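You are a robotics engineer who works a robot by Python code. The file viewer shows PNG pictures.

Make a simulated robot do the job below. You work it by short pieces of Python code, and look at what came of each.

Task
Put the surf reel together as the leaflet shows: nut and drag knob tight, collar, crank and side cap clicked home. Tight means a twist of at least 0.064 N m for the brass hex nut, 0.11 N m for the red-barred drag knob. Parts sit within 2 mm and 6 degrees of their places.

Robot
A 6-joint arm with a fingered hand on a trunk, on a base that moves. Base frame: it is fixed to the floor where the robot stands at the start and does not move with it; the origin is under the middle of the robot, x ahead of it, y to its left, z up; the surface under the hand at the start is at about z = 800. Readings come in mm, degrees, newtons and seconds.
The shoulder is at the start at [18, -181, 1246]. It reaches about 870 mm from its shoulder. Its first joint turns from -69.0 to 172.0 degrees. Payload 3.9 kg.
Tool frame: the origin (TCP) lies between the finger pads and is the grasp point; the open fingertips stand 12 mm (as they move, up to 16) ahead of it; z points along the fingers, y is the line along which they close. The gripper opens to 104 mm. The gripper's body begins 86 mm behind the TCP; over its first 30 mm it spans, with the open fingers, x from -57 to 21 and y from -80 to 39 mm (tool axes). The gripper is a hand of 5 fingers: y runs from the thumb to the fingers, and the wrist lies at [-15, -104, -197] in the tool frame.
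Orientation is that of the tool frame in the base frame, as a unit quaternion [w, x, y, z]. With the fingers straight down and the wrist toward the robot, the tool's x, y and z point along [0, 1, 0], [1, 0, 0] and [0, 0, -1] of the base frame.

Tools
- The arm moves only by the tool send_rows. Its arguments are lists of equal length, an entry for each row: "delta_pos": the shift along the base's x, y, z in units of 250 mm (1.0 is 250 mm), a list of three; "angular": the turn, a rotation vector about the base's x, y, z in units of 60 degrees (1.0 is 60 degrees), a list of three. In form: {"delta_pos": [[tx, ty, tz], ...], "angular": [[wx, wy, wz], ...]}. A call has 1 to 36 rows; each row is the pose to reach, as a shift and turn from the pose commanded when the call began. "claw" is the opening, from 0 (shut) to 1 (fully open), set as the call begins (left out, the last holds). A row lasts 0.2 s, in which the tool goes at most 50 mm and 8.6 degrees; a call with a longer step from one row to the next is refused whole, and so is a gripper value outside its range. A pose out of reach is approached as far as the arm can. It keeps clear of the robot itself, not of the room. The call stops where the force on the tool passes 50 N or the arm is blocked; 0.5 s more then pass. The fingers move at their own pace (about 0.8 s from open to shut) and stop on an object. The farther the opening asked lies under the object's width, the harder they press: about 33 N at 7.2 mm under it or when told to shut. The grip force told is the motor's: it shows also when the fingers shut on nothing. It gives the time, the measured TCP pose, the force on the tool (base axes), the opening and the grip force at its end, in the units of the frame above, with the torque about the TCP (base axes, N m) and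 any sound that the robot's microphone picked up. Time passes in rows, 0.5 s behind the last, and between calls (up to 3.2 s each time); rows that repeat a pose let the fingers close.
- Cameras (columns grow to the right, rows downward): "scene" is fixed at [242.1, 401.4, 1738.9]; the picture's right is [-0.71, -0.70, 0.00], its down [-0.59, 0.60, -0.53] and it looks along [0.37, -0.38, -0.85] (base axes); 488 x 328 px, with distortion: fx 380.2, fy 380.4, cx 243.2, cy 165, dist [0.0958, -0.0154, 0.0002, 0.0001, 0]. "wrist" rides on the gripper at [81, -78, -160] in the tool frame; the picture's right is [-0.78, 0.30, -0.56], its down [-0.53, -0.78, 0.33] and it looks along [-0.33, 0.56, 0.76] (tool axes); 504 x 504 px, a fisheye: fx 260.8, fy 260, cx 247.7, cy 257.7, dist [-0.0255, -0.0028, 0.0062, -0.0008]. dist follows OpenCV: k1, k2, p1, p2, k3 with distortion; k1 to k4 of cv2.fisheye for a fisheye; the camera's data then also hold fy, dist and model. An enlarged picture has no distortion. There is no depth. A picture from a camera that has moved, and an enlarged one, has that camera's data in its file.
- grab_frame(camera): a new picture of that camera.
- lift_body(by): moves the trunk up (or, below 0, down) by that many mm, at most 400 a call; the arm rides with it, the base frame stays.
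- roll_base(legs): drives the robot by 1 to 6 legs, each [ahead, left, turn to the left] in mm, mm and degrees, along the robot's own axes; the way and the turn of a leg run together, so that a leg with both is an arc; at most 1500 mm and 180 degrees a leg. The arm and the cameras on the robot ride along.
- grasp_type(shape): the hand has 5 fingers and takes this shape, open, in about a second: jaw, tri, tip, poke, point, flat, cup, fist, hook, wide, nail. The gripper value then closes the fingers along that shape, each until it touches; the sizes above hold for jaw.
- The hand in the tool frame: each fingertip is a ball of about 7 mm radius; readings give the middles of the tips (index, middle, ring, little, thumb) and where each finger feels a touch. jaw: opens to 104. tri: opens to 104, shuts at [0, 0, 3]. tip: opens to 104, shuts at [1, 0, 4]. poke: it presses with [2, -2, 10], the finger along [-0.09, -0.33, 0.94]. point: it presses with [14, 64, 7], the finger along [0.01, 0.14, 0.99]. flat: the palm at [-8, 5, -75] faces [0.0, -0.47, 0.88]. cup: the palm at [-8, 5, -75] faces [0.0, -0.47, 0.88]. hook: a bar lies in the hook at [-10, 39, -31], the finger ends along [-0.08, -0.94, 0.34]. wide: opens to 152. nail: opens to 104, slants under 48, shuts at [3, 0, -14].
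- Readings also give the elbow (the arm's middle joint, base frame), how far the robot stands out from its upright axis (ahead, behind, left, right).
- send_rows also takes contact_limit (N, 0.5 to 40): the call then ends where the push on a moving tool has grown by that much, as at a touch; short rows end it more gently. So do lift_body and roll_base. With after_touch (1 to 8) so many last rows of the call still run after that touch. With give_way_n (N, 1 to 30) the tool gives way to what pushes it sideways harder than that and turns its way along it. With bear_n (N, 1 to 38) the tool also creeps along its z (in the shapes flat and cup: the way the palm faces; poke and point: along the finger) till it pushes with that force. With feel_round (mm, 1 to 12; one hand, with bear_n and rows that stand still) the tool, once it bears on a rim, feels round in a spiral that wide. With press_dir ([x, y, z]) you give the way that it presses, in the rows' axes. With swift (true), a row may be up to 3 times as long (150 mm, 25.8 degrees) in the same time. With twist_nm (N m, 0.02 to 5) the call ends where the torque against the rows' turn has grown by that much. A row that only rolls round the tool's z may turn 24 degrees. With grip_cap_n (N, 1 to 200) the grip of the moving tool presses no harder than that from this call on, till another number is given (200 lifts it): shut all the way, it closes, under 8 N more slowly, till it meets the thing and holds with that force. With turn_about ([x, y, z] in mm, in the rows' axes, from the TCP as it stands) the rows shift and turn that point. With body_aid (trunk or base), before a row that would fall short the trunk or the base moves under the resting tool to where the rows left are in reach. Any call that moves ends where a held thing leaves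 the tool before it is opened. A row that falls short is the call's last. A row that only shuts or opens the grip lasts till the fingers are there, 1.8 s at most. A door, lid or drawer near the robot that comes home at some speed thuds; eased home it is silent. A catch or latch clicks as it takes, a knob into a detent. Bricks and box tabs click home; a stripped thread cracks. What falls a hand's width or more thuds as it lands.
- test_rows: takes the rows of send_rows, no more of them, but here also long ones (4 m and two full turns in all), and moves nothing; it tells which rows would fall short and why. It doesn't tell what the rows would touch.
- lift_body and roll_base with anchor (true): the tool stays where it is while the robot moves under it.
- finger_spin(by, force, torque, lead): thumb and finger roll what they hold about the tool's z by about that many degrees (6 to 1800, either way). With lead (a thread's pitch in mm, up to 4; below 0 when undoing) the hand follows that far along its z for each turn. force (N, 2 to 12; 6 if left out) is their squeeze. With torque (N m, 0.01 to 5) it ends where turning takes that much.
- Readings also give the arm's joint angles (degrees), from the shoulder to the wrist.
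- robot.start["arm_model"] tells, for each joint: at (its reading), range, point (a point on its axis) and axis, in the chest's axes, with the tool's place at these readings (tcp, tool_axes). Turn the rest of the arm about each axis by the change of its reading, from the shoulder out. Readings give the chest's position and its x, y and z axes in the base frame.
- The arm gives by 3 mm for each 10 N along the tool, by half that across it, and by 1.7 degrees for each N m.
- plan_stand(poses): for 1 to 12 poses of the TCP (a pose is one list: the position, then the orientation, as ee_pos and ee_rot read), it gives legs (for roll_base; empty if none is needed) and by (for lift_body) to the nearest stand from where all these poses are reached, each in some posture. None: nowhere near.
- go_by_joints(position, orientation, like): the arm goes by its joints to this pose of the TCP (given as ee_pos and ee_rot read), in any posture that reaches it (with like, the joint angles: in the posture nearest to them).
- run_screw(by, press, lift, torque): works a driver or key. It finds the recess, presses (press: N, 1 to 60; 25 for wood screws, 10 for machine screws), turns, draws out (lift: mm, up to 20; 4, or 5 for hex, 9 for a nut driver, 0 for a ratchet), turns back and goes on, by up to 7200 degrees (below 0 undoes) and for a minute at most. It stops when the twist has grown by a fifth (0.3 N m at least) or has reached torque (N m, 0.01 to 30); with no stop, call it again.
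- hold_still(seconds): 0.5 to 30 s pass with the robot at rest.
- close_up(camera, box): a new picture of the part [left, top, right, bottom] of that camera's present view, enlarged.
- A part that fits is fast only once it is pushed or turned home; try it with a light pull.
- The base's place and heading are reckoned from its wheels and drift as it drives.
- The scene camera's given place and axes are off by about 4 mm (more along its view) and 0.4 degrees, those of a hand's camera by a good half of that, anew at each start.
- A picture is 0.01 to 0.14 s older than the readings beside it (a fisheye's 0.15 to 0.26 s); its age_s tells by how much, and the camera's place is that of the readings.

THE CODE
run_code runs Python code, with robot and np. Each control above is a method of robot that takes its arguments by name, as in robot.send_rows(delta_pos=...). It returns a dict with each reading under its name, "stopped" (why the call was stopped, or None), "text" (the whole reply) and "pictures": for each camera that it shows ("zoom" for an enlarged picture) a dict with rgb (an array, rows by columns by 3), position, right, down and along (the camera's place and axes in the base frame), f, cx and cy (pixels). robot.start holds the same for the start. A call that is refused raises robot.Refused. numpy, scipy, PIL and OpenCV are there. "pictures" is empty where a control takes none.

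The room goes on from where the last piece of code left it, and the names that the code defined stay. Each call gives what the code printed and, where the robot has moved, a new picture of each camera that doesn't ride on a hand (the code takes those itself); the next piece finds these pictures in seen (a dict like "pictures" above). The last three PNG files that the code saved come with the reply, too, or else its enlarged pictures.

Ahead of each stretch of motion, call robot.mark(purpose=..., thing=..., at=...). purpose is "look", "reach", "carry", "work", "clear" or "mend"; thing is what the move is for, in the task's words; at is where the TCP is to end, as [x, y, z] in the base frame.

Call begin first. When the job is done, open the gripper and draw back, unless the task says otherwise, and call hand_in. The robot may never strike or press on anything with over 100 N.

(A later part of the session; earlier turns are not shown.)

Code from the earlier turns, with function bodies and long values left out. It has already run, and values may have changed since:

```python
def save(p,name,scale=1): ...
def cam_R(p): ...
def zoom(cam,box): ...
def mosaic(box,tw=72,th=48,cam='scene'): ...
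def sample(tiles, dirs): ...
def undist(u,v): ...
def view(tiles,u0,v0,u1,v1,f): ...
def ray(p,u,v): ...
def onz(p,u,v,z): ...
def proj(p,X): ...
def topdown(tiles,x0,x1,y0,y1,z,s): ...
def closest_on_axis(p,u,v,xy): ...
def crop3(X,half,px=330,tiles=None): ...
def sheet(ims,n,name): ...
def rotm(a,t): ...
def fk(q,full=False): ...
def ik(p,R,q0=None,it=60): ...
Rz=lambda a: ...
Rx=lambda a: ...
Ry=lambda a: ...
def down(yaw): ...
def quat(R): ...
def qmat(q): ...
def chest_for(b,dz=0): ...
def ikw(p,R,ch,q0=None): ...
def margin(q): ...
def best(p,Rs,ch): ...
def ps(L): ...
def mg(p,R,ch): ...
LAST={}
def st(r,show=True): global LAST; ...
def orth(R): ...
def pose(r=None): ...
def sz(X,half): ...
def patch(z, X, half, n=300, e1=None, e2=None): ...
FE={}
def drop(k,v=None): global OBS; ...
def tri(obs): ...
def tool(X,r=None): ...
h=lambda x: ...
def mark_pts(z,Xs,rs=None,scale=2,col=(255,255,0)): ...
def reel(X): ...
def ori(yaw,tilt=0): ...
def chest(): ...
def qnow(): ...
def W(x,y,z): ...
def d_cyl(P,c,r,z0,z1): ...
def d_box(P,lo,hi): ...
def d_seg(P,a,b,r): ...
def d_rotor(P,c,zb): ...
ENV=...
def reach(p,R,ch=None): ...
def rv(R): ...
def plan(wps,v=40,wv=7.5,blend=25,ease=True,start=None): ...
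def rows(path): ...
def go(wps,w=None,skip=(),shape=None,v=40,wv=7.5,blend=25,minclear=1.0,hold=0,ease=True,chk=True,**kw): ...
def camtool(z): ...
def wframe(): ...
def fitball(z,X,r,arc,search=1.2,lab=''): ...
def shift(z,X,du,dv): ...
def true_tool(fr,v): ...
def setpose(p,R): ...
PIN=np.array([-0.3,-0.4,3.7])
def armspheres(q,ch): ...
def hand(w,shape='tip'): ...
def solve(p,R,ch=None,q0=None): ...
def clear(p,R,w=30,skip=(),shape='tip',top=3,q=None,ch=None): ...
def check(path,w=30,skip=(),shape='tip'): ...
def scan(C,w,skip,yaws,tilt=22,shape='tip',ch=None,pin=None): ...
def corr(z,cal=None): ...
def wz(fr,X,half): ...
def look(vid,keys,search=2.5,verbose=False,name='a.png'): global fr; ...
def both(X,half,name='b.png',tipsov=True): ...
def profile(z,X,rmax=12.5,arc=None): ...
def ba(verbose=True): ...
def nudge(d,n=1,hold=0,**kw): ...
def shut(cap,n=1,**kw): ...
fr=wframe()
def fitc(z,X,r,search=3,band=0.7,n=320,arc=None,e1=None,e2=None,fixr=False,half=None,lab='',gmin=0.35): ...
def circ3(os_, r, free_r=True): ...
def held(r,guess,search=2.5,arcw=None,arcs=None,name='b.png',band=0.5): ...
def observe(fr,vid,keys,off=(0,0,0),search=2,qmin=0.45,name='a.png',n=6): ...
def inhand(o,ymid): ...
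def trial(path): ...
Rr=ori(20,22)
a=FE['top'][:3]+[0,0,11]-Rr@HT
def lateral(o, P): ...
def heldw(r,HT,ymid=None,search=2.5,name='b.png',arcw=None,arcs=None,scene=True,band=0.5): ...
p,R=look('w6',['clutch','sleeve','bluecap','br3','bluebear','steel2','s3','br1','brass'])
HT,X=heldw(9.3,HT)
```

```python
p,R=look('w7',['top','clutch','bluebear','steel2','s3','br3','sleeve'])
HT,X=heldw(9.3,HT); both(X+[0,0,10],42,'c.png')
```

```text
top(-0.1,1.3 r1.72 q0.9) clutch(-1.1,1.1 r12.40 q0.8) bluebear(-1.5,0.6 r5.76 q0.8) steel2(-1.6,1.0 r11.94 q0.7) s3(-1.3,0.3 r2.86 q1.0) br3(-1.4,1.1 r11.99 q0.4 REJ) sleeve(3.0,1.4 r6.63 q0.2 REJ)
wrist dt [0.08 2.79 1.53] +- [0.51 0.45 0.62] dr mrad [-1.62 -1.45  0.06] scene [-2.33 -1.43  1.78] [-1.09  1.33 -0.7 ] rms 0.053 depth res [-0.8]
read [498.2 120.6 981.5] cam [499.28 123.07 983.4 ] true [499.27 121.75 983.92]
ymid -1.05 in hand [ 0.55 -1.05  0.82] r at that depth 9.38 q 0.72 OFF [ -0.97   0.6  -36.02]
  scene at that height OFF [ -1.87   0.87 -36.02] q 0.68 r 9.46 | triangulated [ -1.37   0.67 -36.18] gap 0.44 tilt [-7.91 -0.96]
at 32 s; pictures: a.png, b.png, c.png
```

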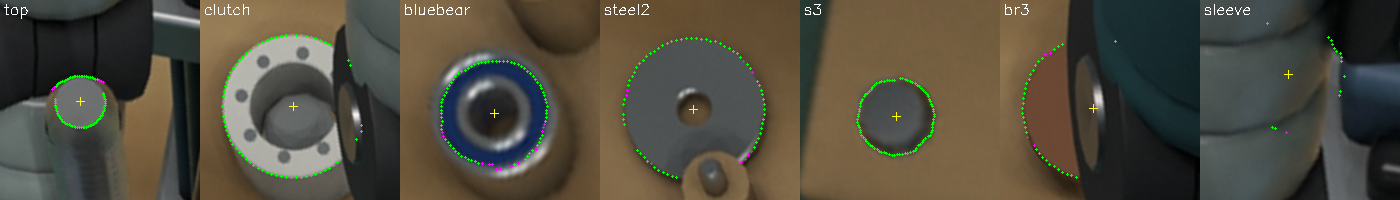

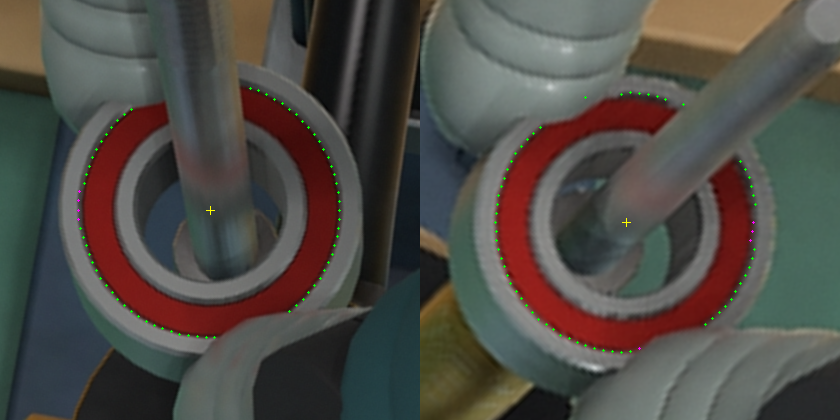

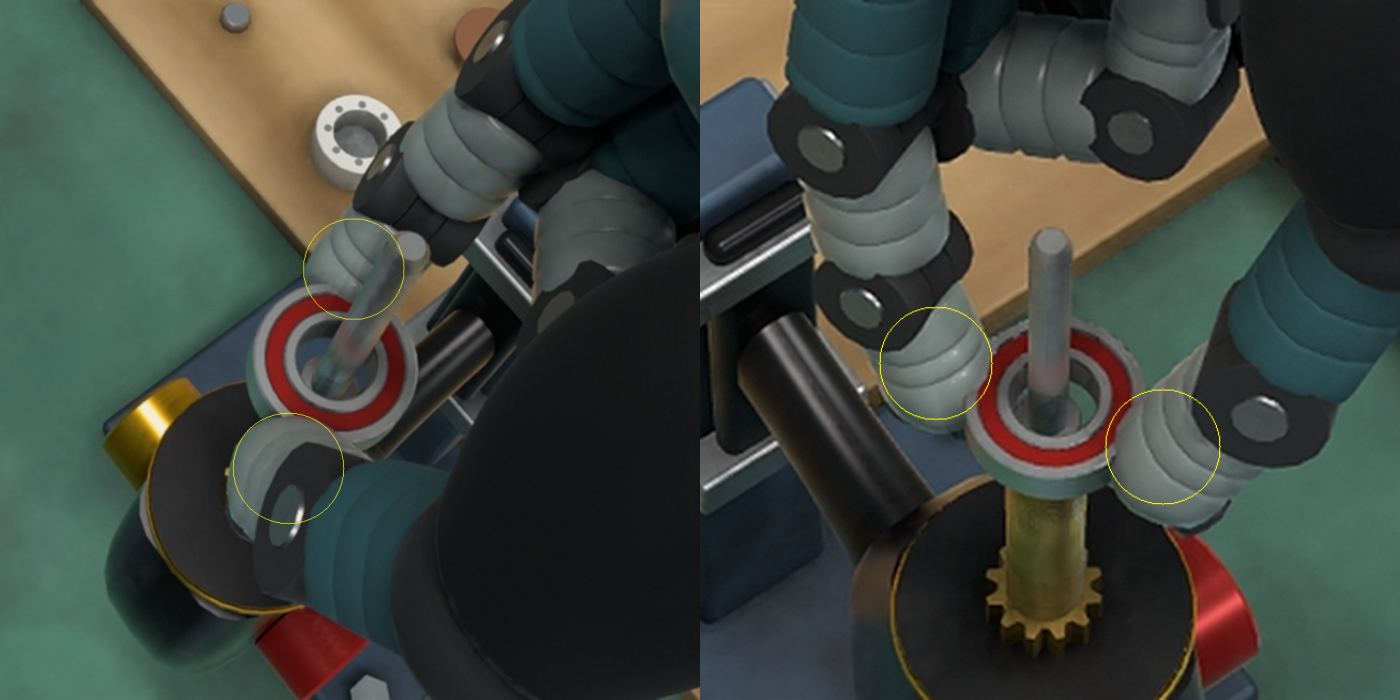

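```python
d=np.array([1.4,-0.7,0])
r=go([(p+d+[0,0,-1],None,0.5),(p+d+[0,0,931.5-X[2]],None)],v=6,skip=('shaft','body'),ease=False,contact_limit=4)
```

```text
rows 9 clear [(10.4, 'stem', 'fing0', 8), (20.5, 'post', 'curl2', 8), (31.6, 'hubs', 'thumb', 8), (107.2, 'shaft', 'forearm', 8)] jmargin 12.1 ikerr 0.1 dq 2
t 34.8 p [500.3 121.8 932.7] z [-0.126, 0.354, -0.927] yaw 20.0 F [0.8, -0.7, 1.2] T [-0.01, 0.04, -0.01] w 16.1 gf 7.8 STOP: stopped in row 9: the force on the tool changed by as much as was asked; the commanded pose now lies on the row's line, as far along as the tool got
   > touch: [[0.9, 7.8, 4.2], -, -, -, [-0.1, -12.7, 3.1]]
   > joints allow a turn about the tool's z of: [80.0, -130.0]
   > stops so far: 1
   > stopped in row 9: the force on the tool changed by as much as was asked; the commanded pose now lies on the row's line, as far along as the tool got
   err [-0.37  0.75  0.64] [-0.16  0.04  0.06]
at 35 s; pictures: scene
```

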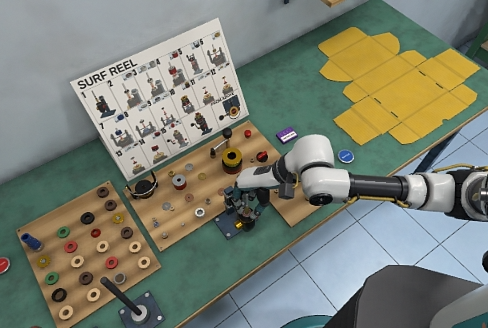

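```python
p,R=look('w8',['top','clutch','bluebear','steel2','s3'])
HT,X=heldw(9.3,HT); print(X); both(X+[0,0,5],32,'c.png')
```

```text
top(0.7,0.4 r1.68 q1.0) clutch(0.8,0.3 r12.45 q1.0) bluebear(0.8,0.0 r5.89 q0.8) steel2(0.8,0.2 r11.99 q0.7) s3(0.9,-0.1 r2.91 q1.0)
wrist dt [0.09 2.81 1.53] +- [0.5  0.44 0.62] dr mrad [-1.55 -1.44  0.15] scene [-2.06 -1.42  1.7 ] [-1.08  1.48 -0.8 ] rms 0.052 depth res [-0.8]
read [500.3 121.8 932.7] cam [502.17 122.21 930.78] true [501.   121.85 931.47]
ymid -1.4 in hand [ 0.94 -1.4   0.01] r at that depth 9.52 q 0.6 OFF [  0.37   0.54 -87.72]
  scene at that height OFF [  0.24  -0.11 -87.72] q 0.62 r 9.52 | triangulated [ -0.27   0.43 -86.17] gap 0.01 tilt [0.53 0.7 ]
[499.39 122.2  931.82]
at 35 s; pictures: a.png, b.png, c.png
```

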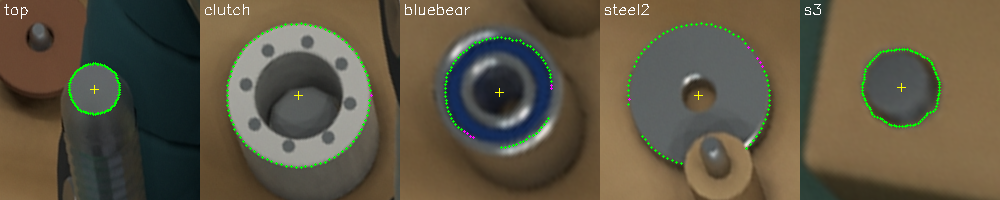

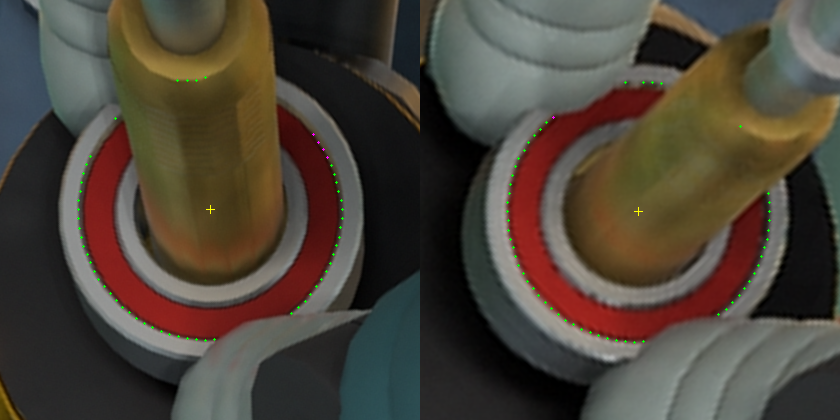

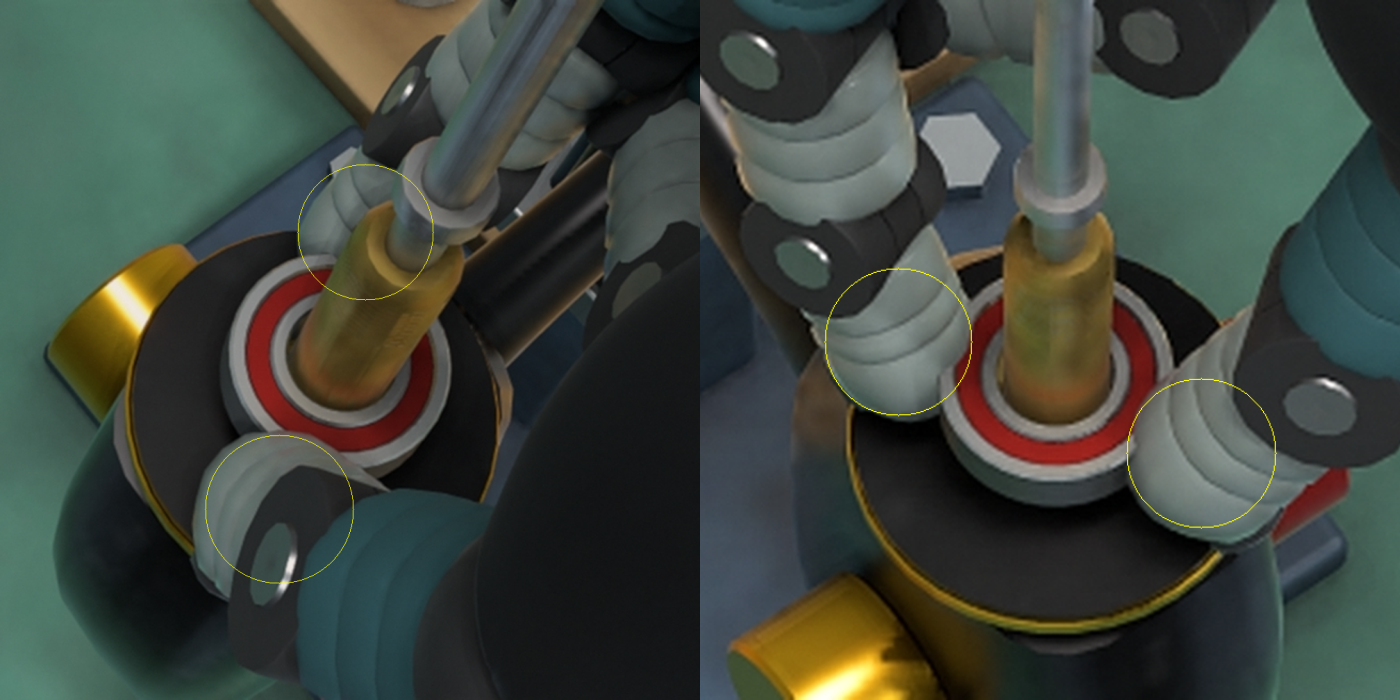

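```python
FE['bearing_on']=np.r_[X,9.3]
ENV['stack']=lambda P:d_cyl(P,FE['body'],11,918,932)
ENV['body']=lambda P:d_cyl(P,FE['body'],22,830,918.5); ENV['post']=lambda P:d_box(P,(60,-14,800),(86,14,931))
scan(FE['sleeve'][:3]-[0,0,1],26,('sleeve','board'),(30,35,40,45,50))
Rg=ori(40,22); pg=FE['sleeve'][:3]-[0,0,1.5]-Rg@PIN
side=np.array([np.sin(np.radians(20)),-np.cos(np.radians(20)),0])
wps=[(p+[0,0,30]+side*6,None,12),(p+[0,0,45]+side*35+[25,0,0],None,20),(np.r_[pg[:2]+[0,-10],960],Rg,40),(pg+[0,0,22],Rg)]
path=[(p,R)]*2+plan(wps); check(path,30,('stack','body')); print(trial(path))
for pp,RR in path: print(pp,clear(pp,RR,30,(),top=2))
```

```text
30 47 [12, 24, 76, 50, -55, -9] [(12.5, 'post', 'thumb'), (13.1, 'br3', 'fing0'), (19.8, 'clutch', 'fing0')]
   35 48 [14, 25, 73, 54, -58, -15] [(12.8, 'br3', 'fing0'), (16.5, 'post', 'thumb'), (18.1, 'clutch', 'fing0')]
   40 48 [17, 25, 69, 58, -61, -22] [(12.6, 'br3', 'fing0'), (16.3, 'clutch', 'fing0'), (19.9, 'post', 'thumb')]
   45 48 [20, 25, 65, 60, -64, -29] [(12.8, 'br3', 'fing0'), (14.6, 'clutch', 'fing0'), (22.5, 'post', 'thumb')]
   50 48 [23, 25, 61, 62, -67, -35] [(12.8, 'clutch', 'fing0'), (13.2, 'br3', 'fing0'), (25.3, 'post', 'thumb')]
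rows 11 clear [(10.0, 'shaft', 'thumb', 0), (10.7, 'stem', 'fing0', 0), (18.6, 'sleeve', 'thumb', 10), (19.1, 'post', 'thumb', 10)] jmargin 16.6 ikerr 0.1 dq 18
every row is in reach
[501.   121.85 931.47] [(2.0, 'stack', 'thumb'), (3.1, 'body', 'thumb')]
[501.   121.85 931.47] [(2.0, 'stack', 'thumb'), (3.1, 'body', 'thumb')]
[502.29 118.34 950.08] [(10.2, 'shaft', 'thumb'), (10.8, 'stack', 'thumb')]
[524.47  99.62 970.61] [(18.8, 'shaft', 'thumb'), (32.0, 'post', 'fing0')]
[559.89  96.03 972.77] [(32.1, 'post', 'fing0'), (41.9, 'shaft', 'thumb')]
[594.35 107.14 966.95] [(26.1, 'post', 'thumb'), (47.2, 'stem', 'thumb')]
[626.05 118.17 951.97] [(23.3, 'post', 'thumb'), (51.5, 'stem', 'thumb')]
[635.52 124.11 916.56] [(21.1, 'post', 'thumb'), (46.0, 'stem', 'thumb')]
[635.52 127.34 878.75] [(19.7, 'post', 'thumb'), (40.7, 'stem', 'thumb')]
[635.52 129.44 854.17] [(19.3, 'post', 'thumb'), (28.7, 'sleeve', 'fing0')]
[635.52 130.4  842.82] [(18.6, 'sleeve', 'thumb'), (19.1, 'post', 'thumb')]
at 35 s; pictures: scene
```

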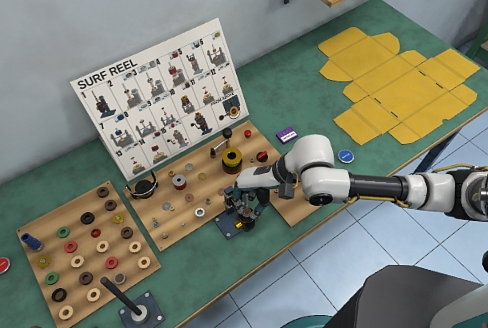

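```python
def release(w,wps,thing,skip=('stack','body'),wait=2,v=30,minclear=1.0):
    p,R=pose(); path=[(p,R)]*wait+plan(wps,v=v); c,e=check(path,w,skip); assert c>=minclear; t=trial(path); assert 'every row' in t,t
    robot.mark(purpose='clear',thing=thing,at=path[-1][0].round().tolist())
    r=st(robot.send_rows(**rows(path),claw=w/104)); assert not r['stopped']; setpose(0.5*(pose()[0]+path[-1][0]),path[-1][1]); return r
release(28,[(p+[0,0,28]+side*4,None,10),(p+[0,0,42]+side*28+[14,0,0],None)],'red bearing')
robot.mark(purpose='reach',thing='steel sleeve',at=pg.round().tolist())
r=go([(np.r_[pg[:2]+[0,-10],965],Rg,40),(pg+[0,0,20],Rg)],hold=1)
```

```text
rows 6 clear [(8.2, 'shaft', 'thumb', 3), (10.5, 'stem', 'fing0', 0), (22.0, 'post', 'curl2', 0), (32.4, 'hubs', 'thumb', 0)] jmargin 15.8 ikerr 0.2 dq 8
t 37.1 p [524.9  96.1 975.3] z [-0.126, 0.354, -0.927] yaw 20.0 F [-0.2, -1.0, 0.0] T [0.01, 0.01, -0.01] w 31.2 gf 0.1  
   > joints allow a turn about the tool's z of: [70.0, -120.0]
   > stops so far: 1
rows 9 clear [(17.4, 'sleeve', 'thumb', 7), (18.9, 'post', 'thumb', 7), (19.9, 'br3', 'fing0', 7), (23.7, 'clutch', 'fing0', 7)] jmargin 18.8 ikerr 0.1 dq 16
t 39.7 p [638.8 131.5 840.2] z [-0.242, 0.285, -0.928] yaw 39.8 F [-0.9, -0.2, 0.2] T [0.02, 0.0, 0.02] w 31.2 gf 0.1  
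   > joints allow a turn about the tool's z of: [130.0, -40.0]
   > stops so far: 1
   err [ 3.28  1.1  -0.62] [-0.2   0.12 -0.22]
at 40 s; pictures: scene
```

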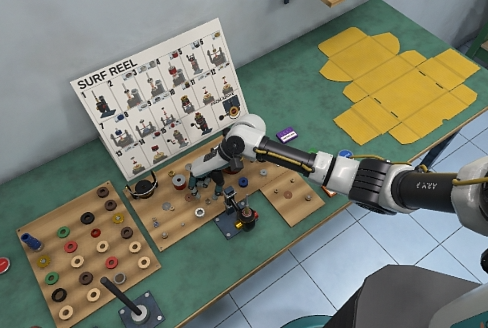

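```python
p,R=look('w9',['sleeve','clutch','bluebear','steel2','s3','br3','br1','bluecap'])
print('sleeve top in tool',R.T@(FE['sleeve'][:3]-p),LAST['fingertips'],FE['sleeve'],FE['br1']); both(FE['sleeve'][:3]+[0,0,8],36)
```

```text
sleeve(1.5,-0.9 r7.06 q0.8) clutch(1.4,-0.8 r12.51 q1.0) bluebear(1.7,-0.0 r5.77 q1.0) steel2(1.8,-0.4 r12.04 q0.8) s3(1.2,-0.4 r2.96 q1.0) br3(1.7,-1.0 r12.18 q0.3 REJ) br1(1.6,-1.1 r12.20 q0.5) bluecap(1.5,-1.2 r13.49 q0.8)
wrist dt [0.02 2.9  1.7 ] +- [0.5  0.42 0.61] dr mrad [-1.58 -1.48  0.13] scene [-2.08 -1.55  1.26] [-1.15  1.14 -0.63] rms 0.052 depth res [-0.9]
read [638.8 131.5 840.2] cam [639.78 130.68 839.89] true [638.65 131.57 839.39]
sleeve top in tool [-5.77 -3.35 19.91] [[-0.1, 22.1, 4.0], [-7.7, -4.7, -47.8], [-25.0, -6.5, -54.7], [-35.9, -7.7, -61.3], [0.1, -21.9, 2.7]] [634.71 130.96 818.77   7.02] [630.54  83.07 809.29  11.95]
at 40 s; pictures: a.png, b.png
```

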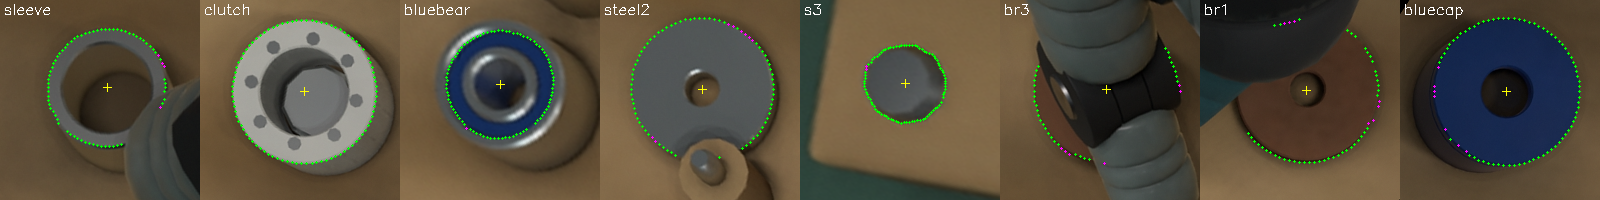

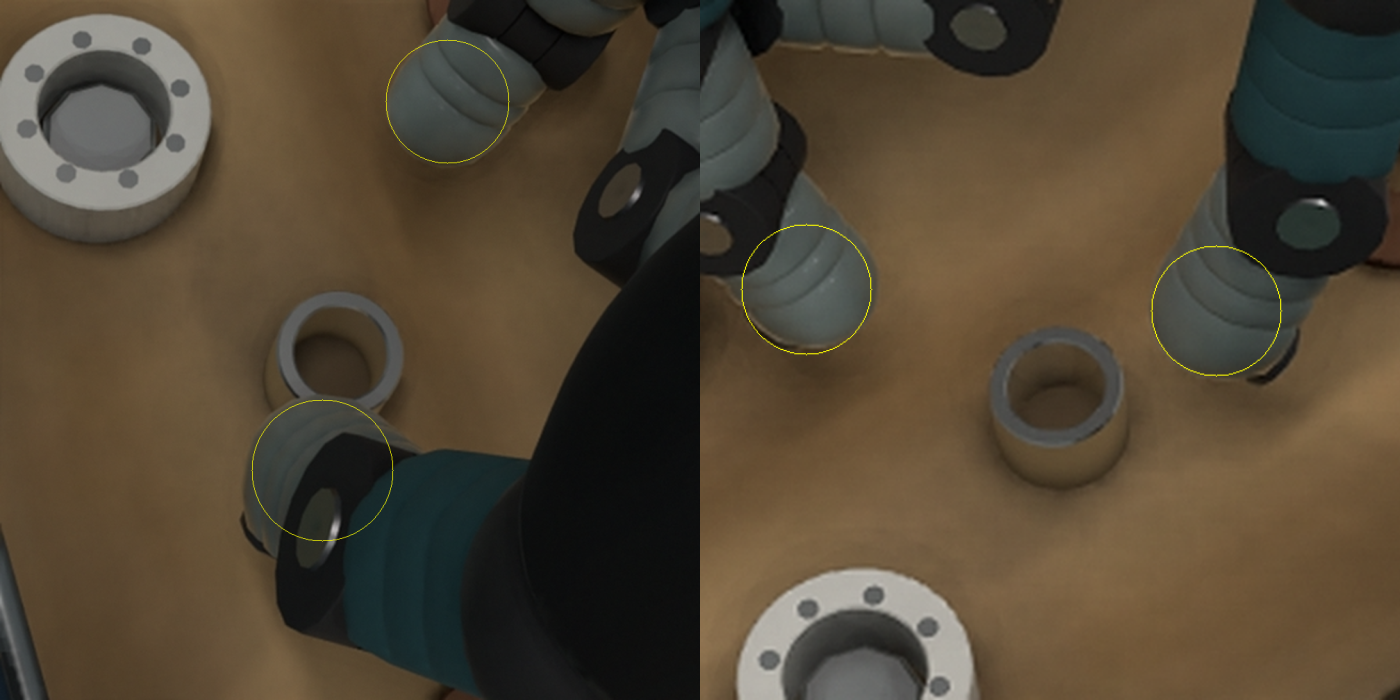

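```python
ZB=807.8; PIN=np.array([0.5,-0.8,3.4])
C=np.r_[FE['sleeve'][:2],ZB+9.2]; pg=C-R@PIN; print(pg)
r=go([(pg+[0,0,9],None,4),(pg,None)],v=6,skip=('sleeve','board'),ease=False,contact_limit=3)
```

```text
[636.43 130.15 819.97]
rows 4 clear [(9.5, 'br3', 'fing0', 3), (17.4, 'clutch', 'fing0', 3), (19.5, 'post', 'thumb', 2), (35.0, 'collar', 'curl2', 3)] jmargin 47.7 ikerr 0.2 dq 4
t 40.9 p [635.9 128.  821.3] z [-0.242, 0.285, -0.928] yaw 39.8 F [0.0, -0.3, -0.5] T [-0.01, 0.0, -0.01] w 31.2 gf 0.1  
   > joints allow a turn about the tool's z of: [130.0, -30.0]
   > stops so far: 1
   err [-0.53 -2.15  1.33] [ 0.05  0.06 -0.02]
at 41 s; pictures: scene
```

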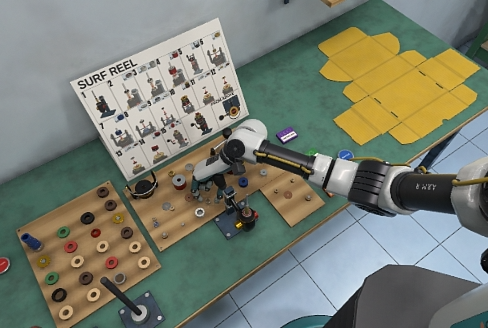

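```python
p,R=look('w10',['sleeve','clutch','bluebear','steel2','s3','bluecap'])
print('sleeve top in tool',R.T@(FE['sleeve'][:3]-p),'move',C-R@PIN-p); both(FE['sleeve'][:3],30)
```

```text
sleeve(0.3,-0.3 r7.01 q0.8) clutch(0.4,-0.6 r12.40 q1.0) bluebear(0.4,-1.0 r5.72 q0.9) steel2(0.1,-0.9 r11.93 q0.8) s3(0.6,-1.2 r2.95 q0.9) bluecap(0.3,0.7 r13.32 q0.8)
wrist dt [0.   2.92 1.71] +- [0.5  0.41 0.6 ] dr mrad [-1.53 -1.48  0.12] scene [-2.25 -1.6   1.47] [-0.9   1.03 -0.69] rms 0.051 depth res [-0.7]
read [635.9 128.  821.3] cam [635.92 128.26 821.93] true [635.26 128.21 822.91]
sleeve top in tool [0.39 1.48 5.16] move [ 1.18  1.94 -2.95]
at 41 s; pictures: a.png, b.png
```

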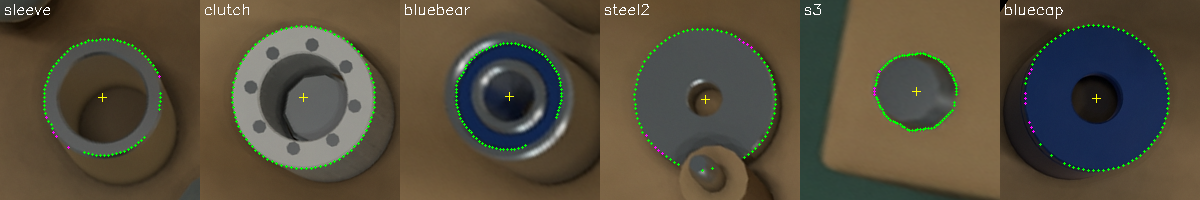

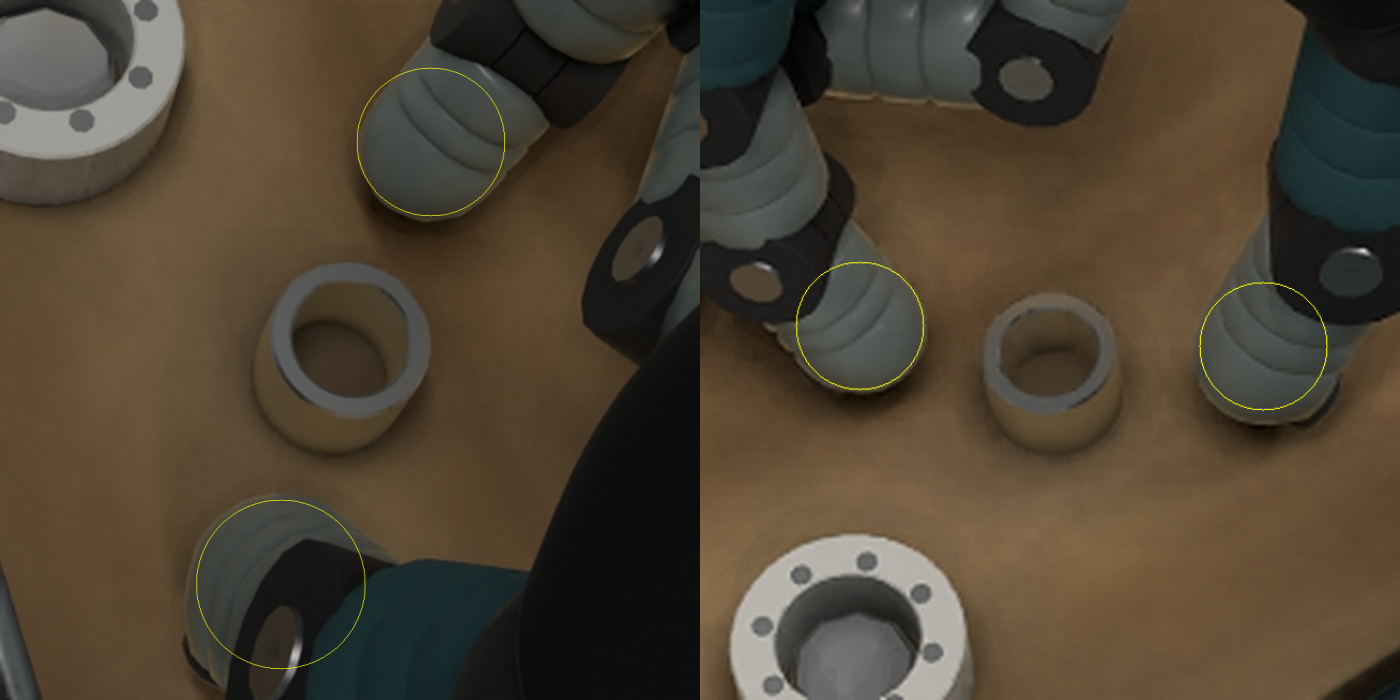

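```python
CMD={'p':None}; LOG=[]
def send(**kw):
    r=robot.send_rows(**kw); d=np.array(kw['delta_pos'][-1])*250
    CMD['p']=None if (r['stopped'] or CMD['p'] is None or 'bear_n' in kw or 'give_way_n' in kw) else CMD['p']+d
    if CMD['p'] is None: CMD['p']=np.array(r['ee_pos']); CMD['n']=CMD.get('n',0)+1
    LOG.append((CMD['n'],CMD['p'].copy(),np.array(r['ee_pos']),d)); return st(r)
def nudge(d,n=1,hold=0,**kw):
    d=np.array(d,float); dp=[(d*(i+1)/n/250).tolist() for i in range(n)]+[(d/250).tolist()]*hold
    return send(delta_pos=dp,angular=[[0,0,0]]*len(dp),**kw)
def shut(cap,n=1,**kw):
    r=send(delta_pos=[[0,0,0]]*n,angular=[[0,0,0]]*n,claw=0.0,grip_cap_n=cap,**kw); print('tips',r['fingertips'][0],r['fingertips'][4]); return r
CMD.update(p=p.copy(),n=0)
r=nudge([1.1,1.7,-2.6],n=2,contact_limit=3)
r=shut(8)
```

```text
t 42.7 p [637.8 130.1 821.3] z [-0.244, 0.284, -0.927] yaw 39.8 F [-0.3, -0.2, 2.4] T [-0.03, 0.07, -0.01] w 30.7 gf 0.0 STOP: stopped in row 2: the force on the tool changed by as much as was asked; the commanded pose now lies on the row's line, as far along as the tool got
   > touch: [-, -, -, -, [-6.2, -24.3, 11.6]]
   > joints allow a turn about the tool's z of: [130.0, -30.0]
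   > stops so far: 1
   > stopped in row 2: the force on the tool changed by as much as was asked; the commanded pose now lies on the row's line, as far along as the tool got
t 44.4 p [634.7 129.4 819.3] z [-0.244, 0.284, -0.927] yaw 39.8 F [-1.1, -1.4, 2.2] T [-0.01, 0.0, 0.0] w 10.4 gf 7.5  
   > mean force: [-0.39, -0.74, 3.05]
   > touch: [[1.4, 5.8, 3.6], -, -, -, [-0.3, -8.5, 5.2]]
   > joints allow a turn about the tool's z of: [130.0, -30.0]
   > stops so far: 1
tips [1.4, 11.7, 4.3] [1.1, -11.2, 2.7]
at 44 s; pictures: scene
```

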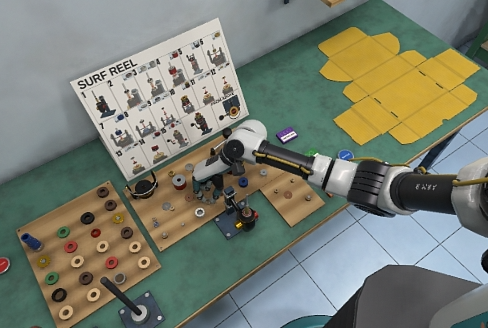

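```python
p,R=look('w11',['clutch','bluebear','steel2','s3','bluecap'])
HT=R.T@(FE['sleeve'][:3]-p); print(HT); HT,X=heldw(7.05,HT,ymid=-0.8); print(X); both(FE['sleeve'][:3],24,'c.png')
```

```text
clutch(-1.4,0.7 r12.44 q1.0) bluebear(-1.7,0.4 r5.71 q0.9) steel2(-1.7,0.6 r11.95 q0.8) s3(-1.5,0.1 r2.95 q0.9) bluecap(-1.2,1.1 r13.44 q0.8)
wrist dt [0.02 2.88 1.58] +- [0.5 0.4 0.6] dr mrad [-1.46 -1.18  0.39] scene [-2.2  -1.58  1.76] [-0.73  1.31 -0.89] rms 0.051 depth res [-0.7]
read [634.7 129.4 819.3] cam [634.89 129.98 819.44] true [635.92 129.13 819.92]
[1.43 0.26 2.32]
ymid -0.8 in hand [ 3.05 -0.8   1.07] r at that depth 7.22 q 0.59 OFF [ 134.13    9.49 -199.17]
  scene at that height OFF [ 134.     10.28 -199.17] q 0.52 r 7.25 | triangulated [ 134.7     9.82 -200.75] gap 0.01 tilt [1.82 0.51]
[633.23 131.1  820.06]
at 44 s; pictures: a.png, b.png, c.png
```

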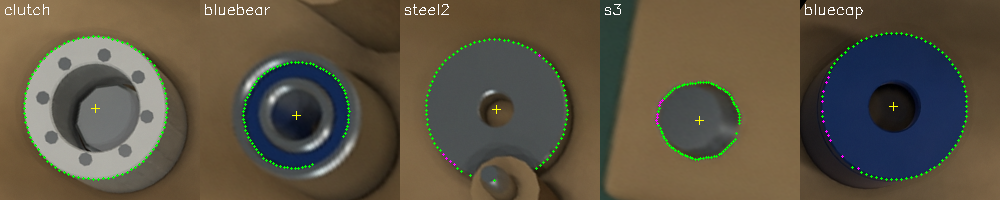

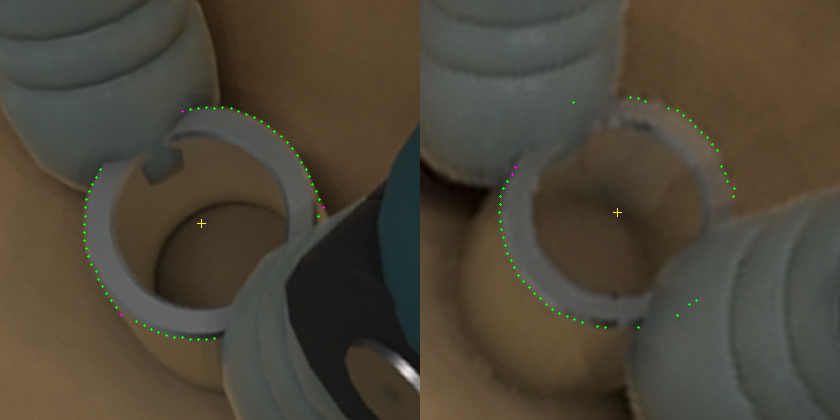

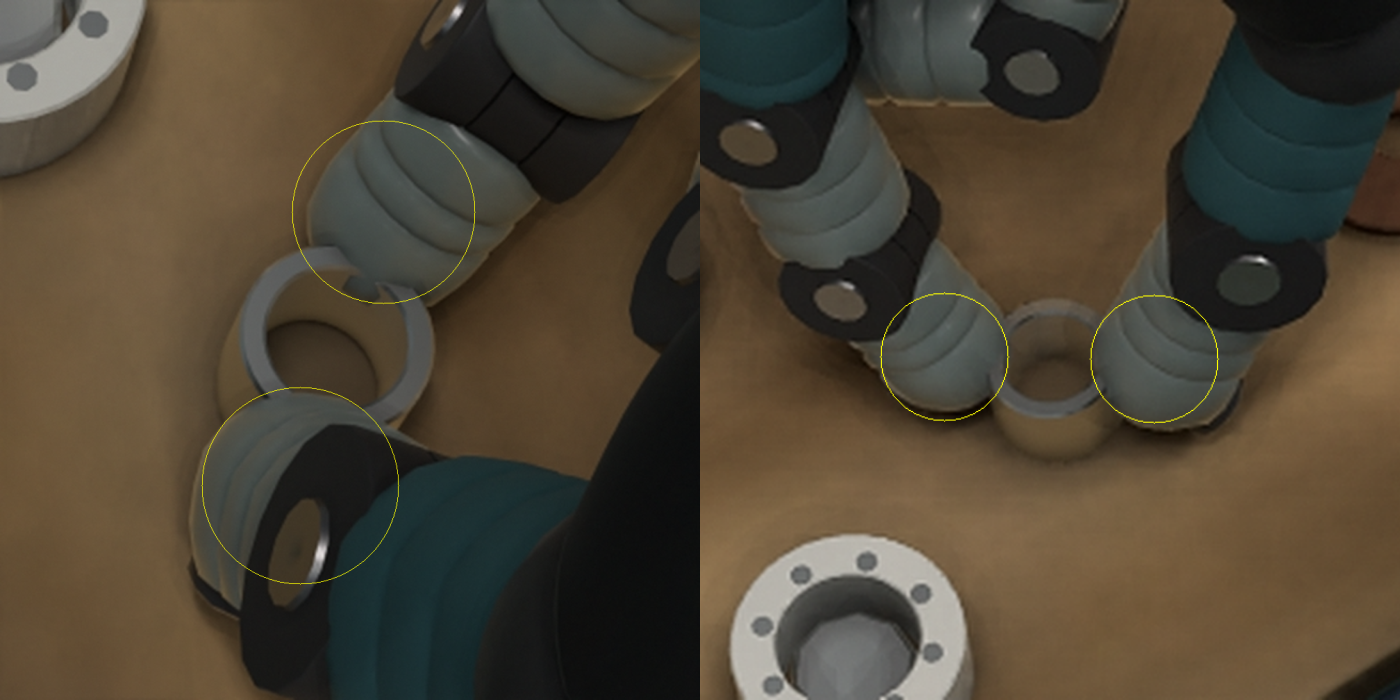

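```python
def go(wps,w=None,skip=(),shape=None,v=40,wv=7.5,blend=25,minclear=1.0,hold=0,ease=True,chk=True,pre=0,**kw):
    path=[pose()]*pre+plan(wps,v,wv,blend,ease); path+=[path[-1]]*hold
    if chk:
        c,e=check(path,w if w is not None else LAST['gripper_width'],skip,shape or LAST['shape'])
        assert c>=minclear,'clearance'
        t=robot.test_rows(**rows(path))['text']
        assert 'every row is in reach' in t,t
    if w is not None: kw['claw']=float(np.clip(w/104,0,1))
    r=send(**rows(path),**kw); print('   err',pose()[0]-path[-1][0],np.degrees(rv(pose()[1]@path[-1][1].T)))
    return r
def release(w,wps,thing,skip=('stack','body'),wait=2,v=30,minclear=1.0):
    robot.mark(purpose='clear',thing=thing,at=np.array(wps[-1][0]).round().tolist())
    r=go(wps,w=w,skip=skip,v=v,pre=wait,minclear=minclear); assert not r['stopped']; setpose(0.5*(pose()[0]+wps[-1][0]),pose()[1]); return r
def retire(k):
    ENV.pop(k,None)
HT=np.array([2,-0.3,1.7]); Rr=ori(20,22); ph=FE['top'][:3]+[0,0,11+5]-Rr@HT
retire('sleeve'); CMD['p']=p.copy()
robot.mark(purpose='carry',thing='steel sleeve',at=ph.round().tolist())
r=go([(p+[0,0,130],None,60),(np.r_[ph[:2]+[45,-8],1052],Rr,35),(ph+[0,0,12],Rr,10),(ph,Rr)],skip=('board',),hold=1,grip_cap_n=4.5)
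```

```text
rows 11 clear [(9.6, 'shaft', 'thumb', 9), (19.0, 'clutch', 'fing0', 0), (22.1, 'post', 'thumb', 2), (22.9, 'br3', 'fing0', 0)] jmargin 6.1 ikerr 0.5 dq 22
Traceback (most recent call last):
  File "code65", line 20, in <module>
    r=go([(p+[0,0,130],None,60),(np.r_[ph[:2]+[45,-8],1052],Rr,35),(ph+[0,0,12],Rr,10),(ph,Rr)],skip=('board',),hold=1,grip_cap_n=4.5)
  File "code65", line 8, in go
    assert 'every row is in reach' in t,t
           ^^^^^^^^^^^^^^^^^^^^^^^^^^^^
AssertionError: would fall short: row 9 (row 9: the arm can't take that pose from this posture; short by 16.0 mm and 0.0 degrees; another posture of the arm reaches the last pose; with body_aid the robot looks for a place from which the rows are in reach)
fingertips at the last pose, as now bent (base frame): [[510.0, 126.0, 1033.0], [505.0, 94.0, 1080.0], [509.0, 75.0, 1081.0], [512.0, 63.0, 1084.0], [488.0, 118.0, 1033.0]]
at 44 s; pictures: scene
```

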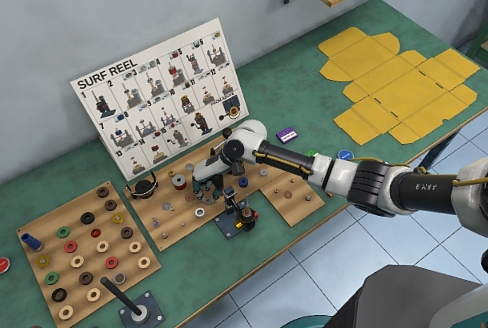

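```python
for y in (0,5,10,15,20):
    for top in (1040,1048,1060):
        Rr=ori(y,22); ph=FE['top'][:3]+[0,0,16]-Rr@HT
        path=plan([(p+[0,0,140],None,60),(np.r_[ph[:2]+[45,-8],top],Rr,30),(np.r_[ph[:2],top],Rr,6),(ph,Rr)])
        print(y,top,trial(path)[:100],solve(np.r_[ph[:2],top],Rr)[0].round())
```

```text
0 1040 every row is in reach [-13.  30. 142.  16. -84.  59.]
0 1048 every row is in reach [-12.  31. 142.  17. -85.  60.]
0 1060 every row is in reach [-11.  34. 144.  18. -87.  62.]
5 1040 every row is in reach [-15.  39. 141.  22. -78.  61.]
5 1048 every row is in reach [-15.  41. 142.  23. -78.  63.]
5 1060 every row is in reach [-15.  44. 143.  24. -78.  66.]
10 1040 every row is in reach [-18.  47. 140.  27. -70.  63.]
10 1048 every row is in reach [-18.  50. 141.  28. -70.  65.]
10 1060 every row is in reach [-19.  56. 142.  29. -68.  70.]
15 1040 every row is in reach [-21.  56. 139.  32. -62.  64.]
15 1048 every row is in reach [-22.  61. 140.  32. -60.  68.]
15 1060 would fall short: row 8 (row 8: the arm can't take that pose from this posture; short by 7.0 mm and  [-26.  71. 141.  31. -54.  78.]
20 1040 every row is in reach [-24.  65. 138.  36. -53.  65.]
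20 1048 would fall short: row 9 (row 9: the arm can't take that pose from this posture; short by 11.0 mm and [-28.  73. 138.  33. -48.  73.]
20 1060 would fall short: row 8, 9 (row 8: the arm can't take that pose from this posture; short by 17.0 mm  [-23.  71. 140.  37. -53.  70.]
at 44 s; pictures: scene
```

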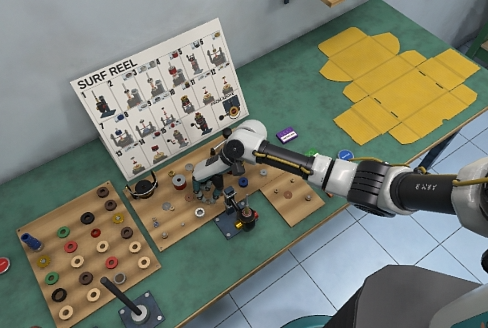

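```python
Rr=ori(10,22); ph=FE['top'][:3]+[0,0,16]-Rr@HT
r=go([(p+[0,0,140],None,60),(np.r_[ph[:2]+[45,-8],1044],Rr,30),(np.r_[ph[:2],1044],Rr,6),(ph,Rr)],skip=('board',),hold=1,grip_cap_n=4.5)
```

```text
rows 11 clear [(9.6, 'shaft', 'thumb', 9), (19.2, 'clutch', 'fing0', 0), (22.5, 'post', 'thumb', 0), (23.1, 'br3', 'fing0', 0)] jmargin 3.9 ikerr 0.2 dq 15
t 47.8 p [ 499.2  119.5 1037. ] z [-0.06, 0.369, -0.927] yaw 10.4 F [-0.3, 0.7, 0.4] T [0.0, -0.02, -0.02] w 9.1 gf 2.8  
   > touch: [[-0.2, 7.0, 3.7], -, -, -, [2.0, -6.1, 4.8]]
   > joints allow a turn about the tool's z of: [40.0, -10.0]
   > stops so far: 1
   err [-0.63  0.29  0.95] [ 0.05 -0.45  0.41]
at 48 s; pictures: scene
```

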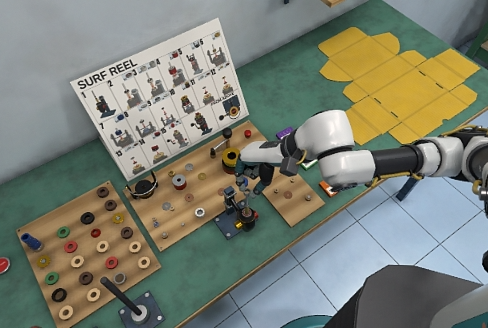

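```python
p,R=look('w12',['clutch','bluebear','steel2','s3','br3','bluecap']); print('cmd',CMD['p'],LAST['fingertips'])
HT,X=heldw(7.05,HT); both(X-[0,0,10],30,'c.png')
```

```text
clutch(0.5,0.5 r12.50 q1.0) bluebear(0.2,0.4 r5.85 q0.8) steel2(0.4,0.6 r11.87 q0.7) s3(0.3,0.4 r2.87 q1.0) br3(0.6,0.5 r12.07 q0.9) bluecap(-1.7,-1.1 r13.69 q0.0 REJ)
wrist dt [0.04 2.95 1.6 ] +- [0.49 0.4  0.59] dr mrad [-1.35 -1.22  0.75] scene [-1.99 -1.41  1.73] [-0.81  1.42 -1.11] rms 0.051 depth res [-0.7]
read [ 499.2  119.5 1037. ] cam [ 499.7   119.43 1035.82] true [ 499.21  119.1  1036.14]
cmd [ 499.83  119.21 1036.05] [[1.4, 11.7, 4.3], [-8.2, -2.9, -54.0], [-24.8, -6.6, -60.7], [-35.4, -6.8, -67.9], [1.1, -11.2, 2.7]]
ymid 0.75 in hand [0.92 0.75 3.22] r at that depth 7.22 q 0.52 OFF [ 0.45 -0.43 14.24]
  scene at that height OFF [ 0.57 -0.55 14.24] q 0.54 r 7.32 | triangulated [ 0.42 -0.43 14.47] gap 0.06 tilt [-0.02  1.93]
at 48 s; pictures: a.png, b.png, c.png
```

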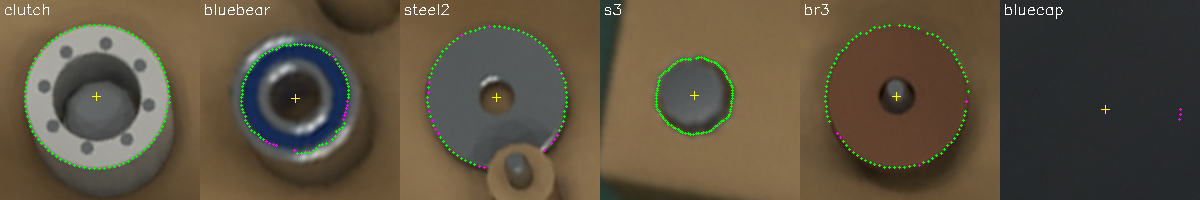

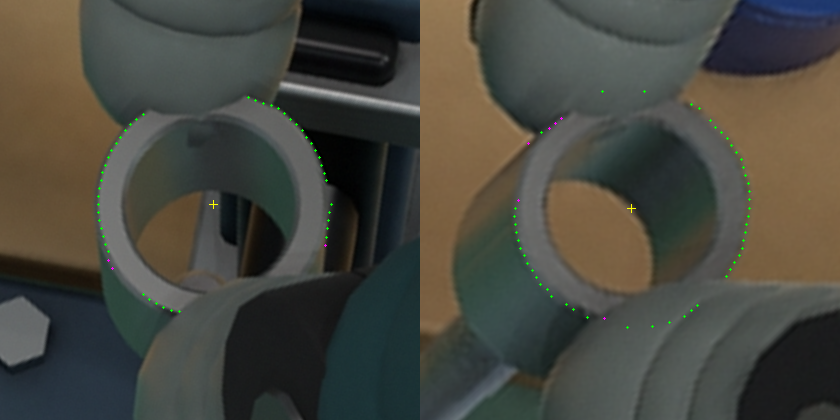

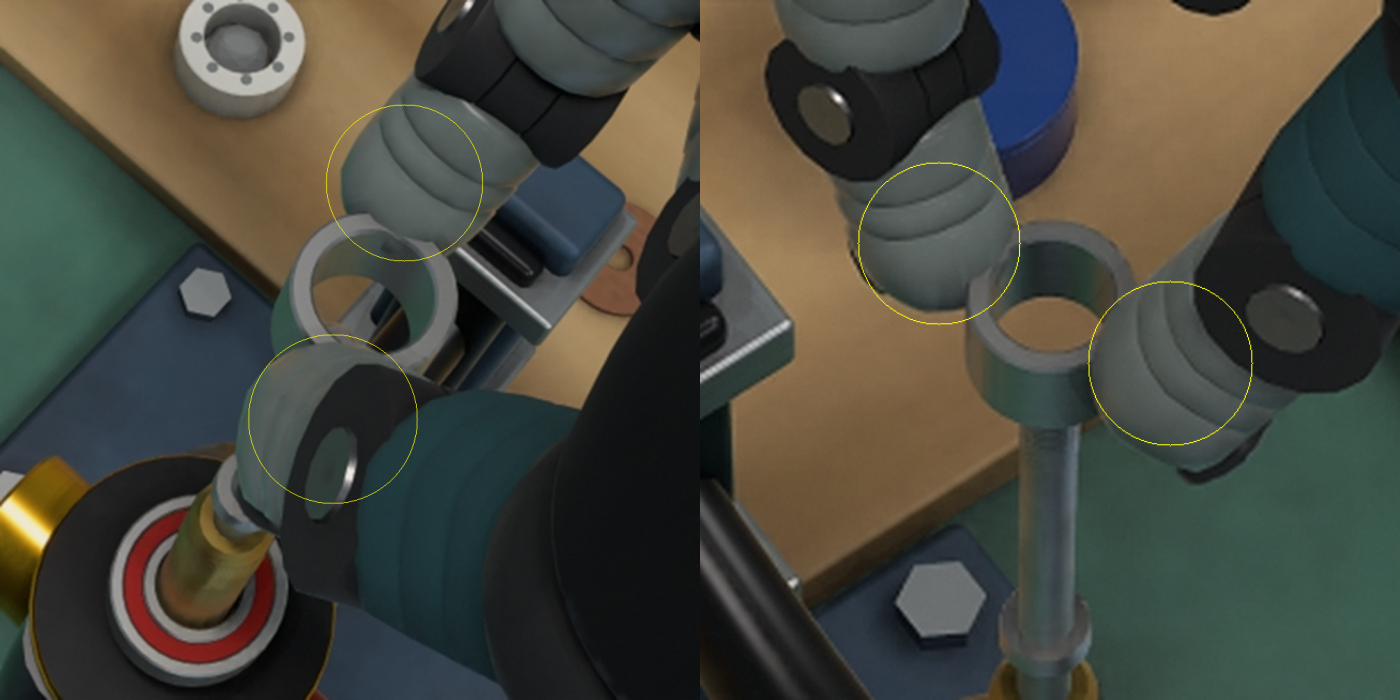

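```python
d=np.array([-0.1,0.3,0])
r=go([(p+d+[0,0,-2],None,1),(p+d+[0,0,943.5-X[2]],None)],v=6,skip=('shaft','body','stack'),ease=False,contact_limit=3)
```

```text
rows 16 clear [(24.4, 'stem', 'fing0', 15), (39.9, 'post', 'curl2', 15), (45.2, 'hubs', 'thumb', 15), (119.2, 'shaft', 'forearm', 15)] jmargin 4.2 ikerr 0.1 dq 2
t 51.7 p [498.6 120.3 946.2] z [-0.062, 0.368, -0.928] yaw 10.4 F [-2.6, -0.5, 0.2] T [0.01, 0.02, 0.04] w 9.8 gf 3.0  
   > touch: [[0.3, 7.0, 4.0], -, -, -, [1.1, -6.7, 2.8]]
   > joints allow a turn about the tool's z of: [70.0, -140.0]
   > stops so far: 1
   err [-0.51  0.9   0.06] [ 0.07 -0.06  0.14]
at 52 s; pictures: scene
```

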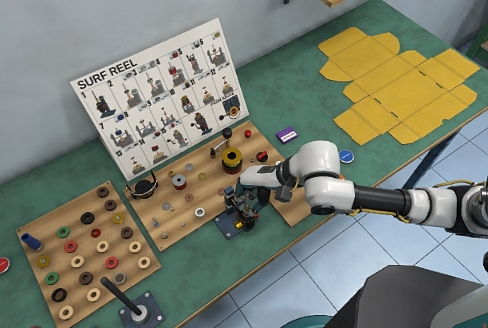

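```python
def side(yaw): return np.array([np.sin(np.radians(yaw)),-np.cos(np.radians(yaw)),0])
setpose(0.5*(pose()[0]+CMD['p']),pose()[1]); p,R=pose()
ENV['stack']=lambda P:np.minimum(d_cyl(P,FE['body'],11,918,932),d_cyl(P,FE['body'],7,918,943))
release(37,[(p+[0,0,24]+side(10)*4,None,10),(p+[0,0,34]+side(10)*28+[14,0,0],None)],'steel sleeve')
Rg=ori(55,22); C=np.r_[FE['clutch'][:2],ZB+9.2]; pg=C-Rg@PIN
robot.mark(purpose='reach',thing='white roller clutch',at=pg.round().tolist())
r=go([(np.r_[pg[:2]+[0,-35],972],ori(50,22),40),(pg+[0,0,70],Rg,30),(pg+[0,0,18],Rg)],hold=1)
```

```text
rows 5 clear [(13.2, 'shaft', 'curl1', 0), (24.5, 'stem', 'fing0', 0), (31.2, 'post', 'fing0', 0), (48.5, 'hubs', 'thumb', 0)] jmargin 13.1 ikerr 0.2 dq 13
t 54.8 p [519.8  92.8 979.2] z [-0.061, 0.365, -0.929] yaw 10.4 F [-0.8, -0.3, -0.9] T [0.01, 0.02, -0.01] w 35.2 gf 0.1  
   > joints allow a turn about the tool's z of: [60.0, -40.0]
   > stops so far: 1
   err [ 1.77  0.47 -0.92] [-0.16 -0.01  0.  ]
rows 11 clear [(13.5, 'clutch', 'thumb', 9), (14.8, 'post', 'thumb', 6), (20.4, 'board', 'thumb', 9), (20.7, 'shaft', 'thumb', 0)] jmargin 14.8 ikerr 0.1 dq 14
t 58.0 p [624.8 169.3 838.6] z [-0.31, 0.217, -0.926] yaw 55.1 F [0.6, 0.6, -0.2] T [0.01, 0.01, -0.04] w 35.2 gf 0.0  
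   > joints allow a turn about the tool's z of: [140.0, -20.0]
   > stops so far: 1
   err [-1.89  0.38  0.63] [0.16 0.19 0.12]
at 58 s; pictures: scene
```

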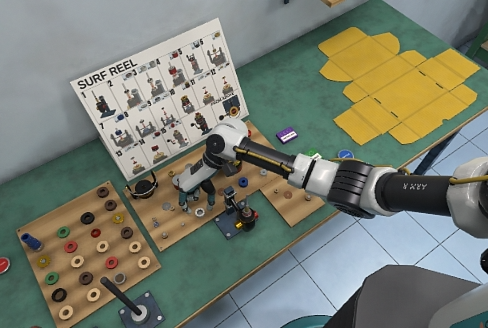

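```python
p,R=look('w13',['clutch','bluebear','steel2','s3','br3','br1','bluecap']); print('cmd',CMD['p'],FE['clutch'])
both(FE['clutch'][:3]+[0,0,8],36); save(sz(W(0,0,945),32),'c.png',2)
```

```text
clutch(-0.8,1.4 r12.66 q1.0) bluebear(0.2,3.0 r5.86 q0.9) steel2(-1.9,-1.1 r11.65 q0.0 REJ) s3(-0.9,3.3 r2.96 q0.8) br3(-5569.1,2068.6 r5954.33 q0.0 REJ) br1(-0.7,-0.3 r12.25 q0.8) bluecap(-1.1,-0.9 r13.67 q0.7)
wrist dt [-0.06  2.99  1.58] +- [0.48 0.39 0.58] dr mrad [-1.15 -0.82  0.77] scene [-1.74 -1.67  1.64] [-0.72  1.68 -1.07] rms 0.055 depth res [-0.8]
read [624.8 169.3 838.6] cam [625.17 170.32 839.97] true [626.59 169.91 837.17]
cmd [626.37 168.29 838.35] [624.58 169.27 818.45  12.42]
at 58 s; pictures: a.png, b.png, c.png
```

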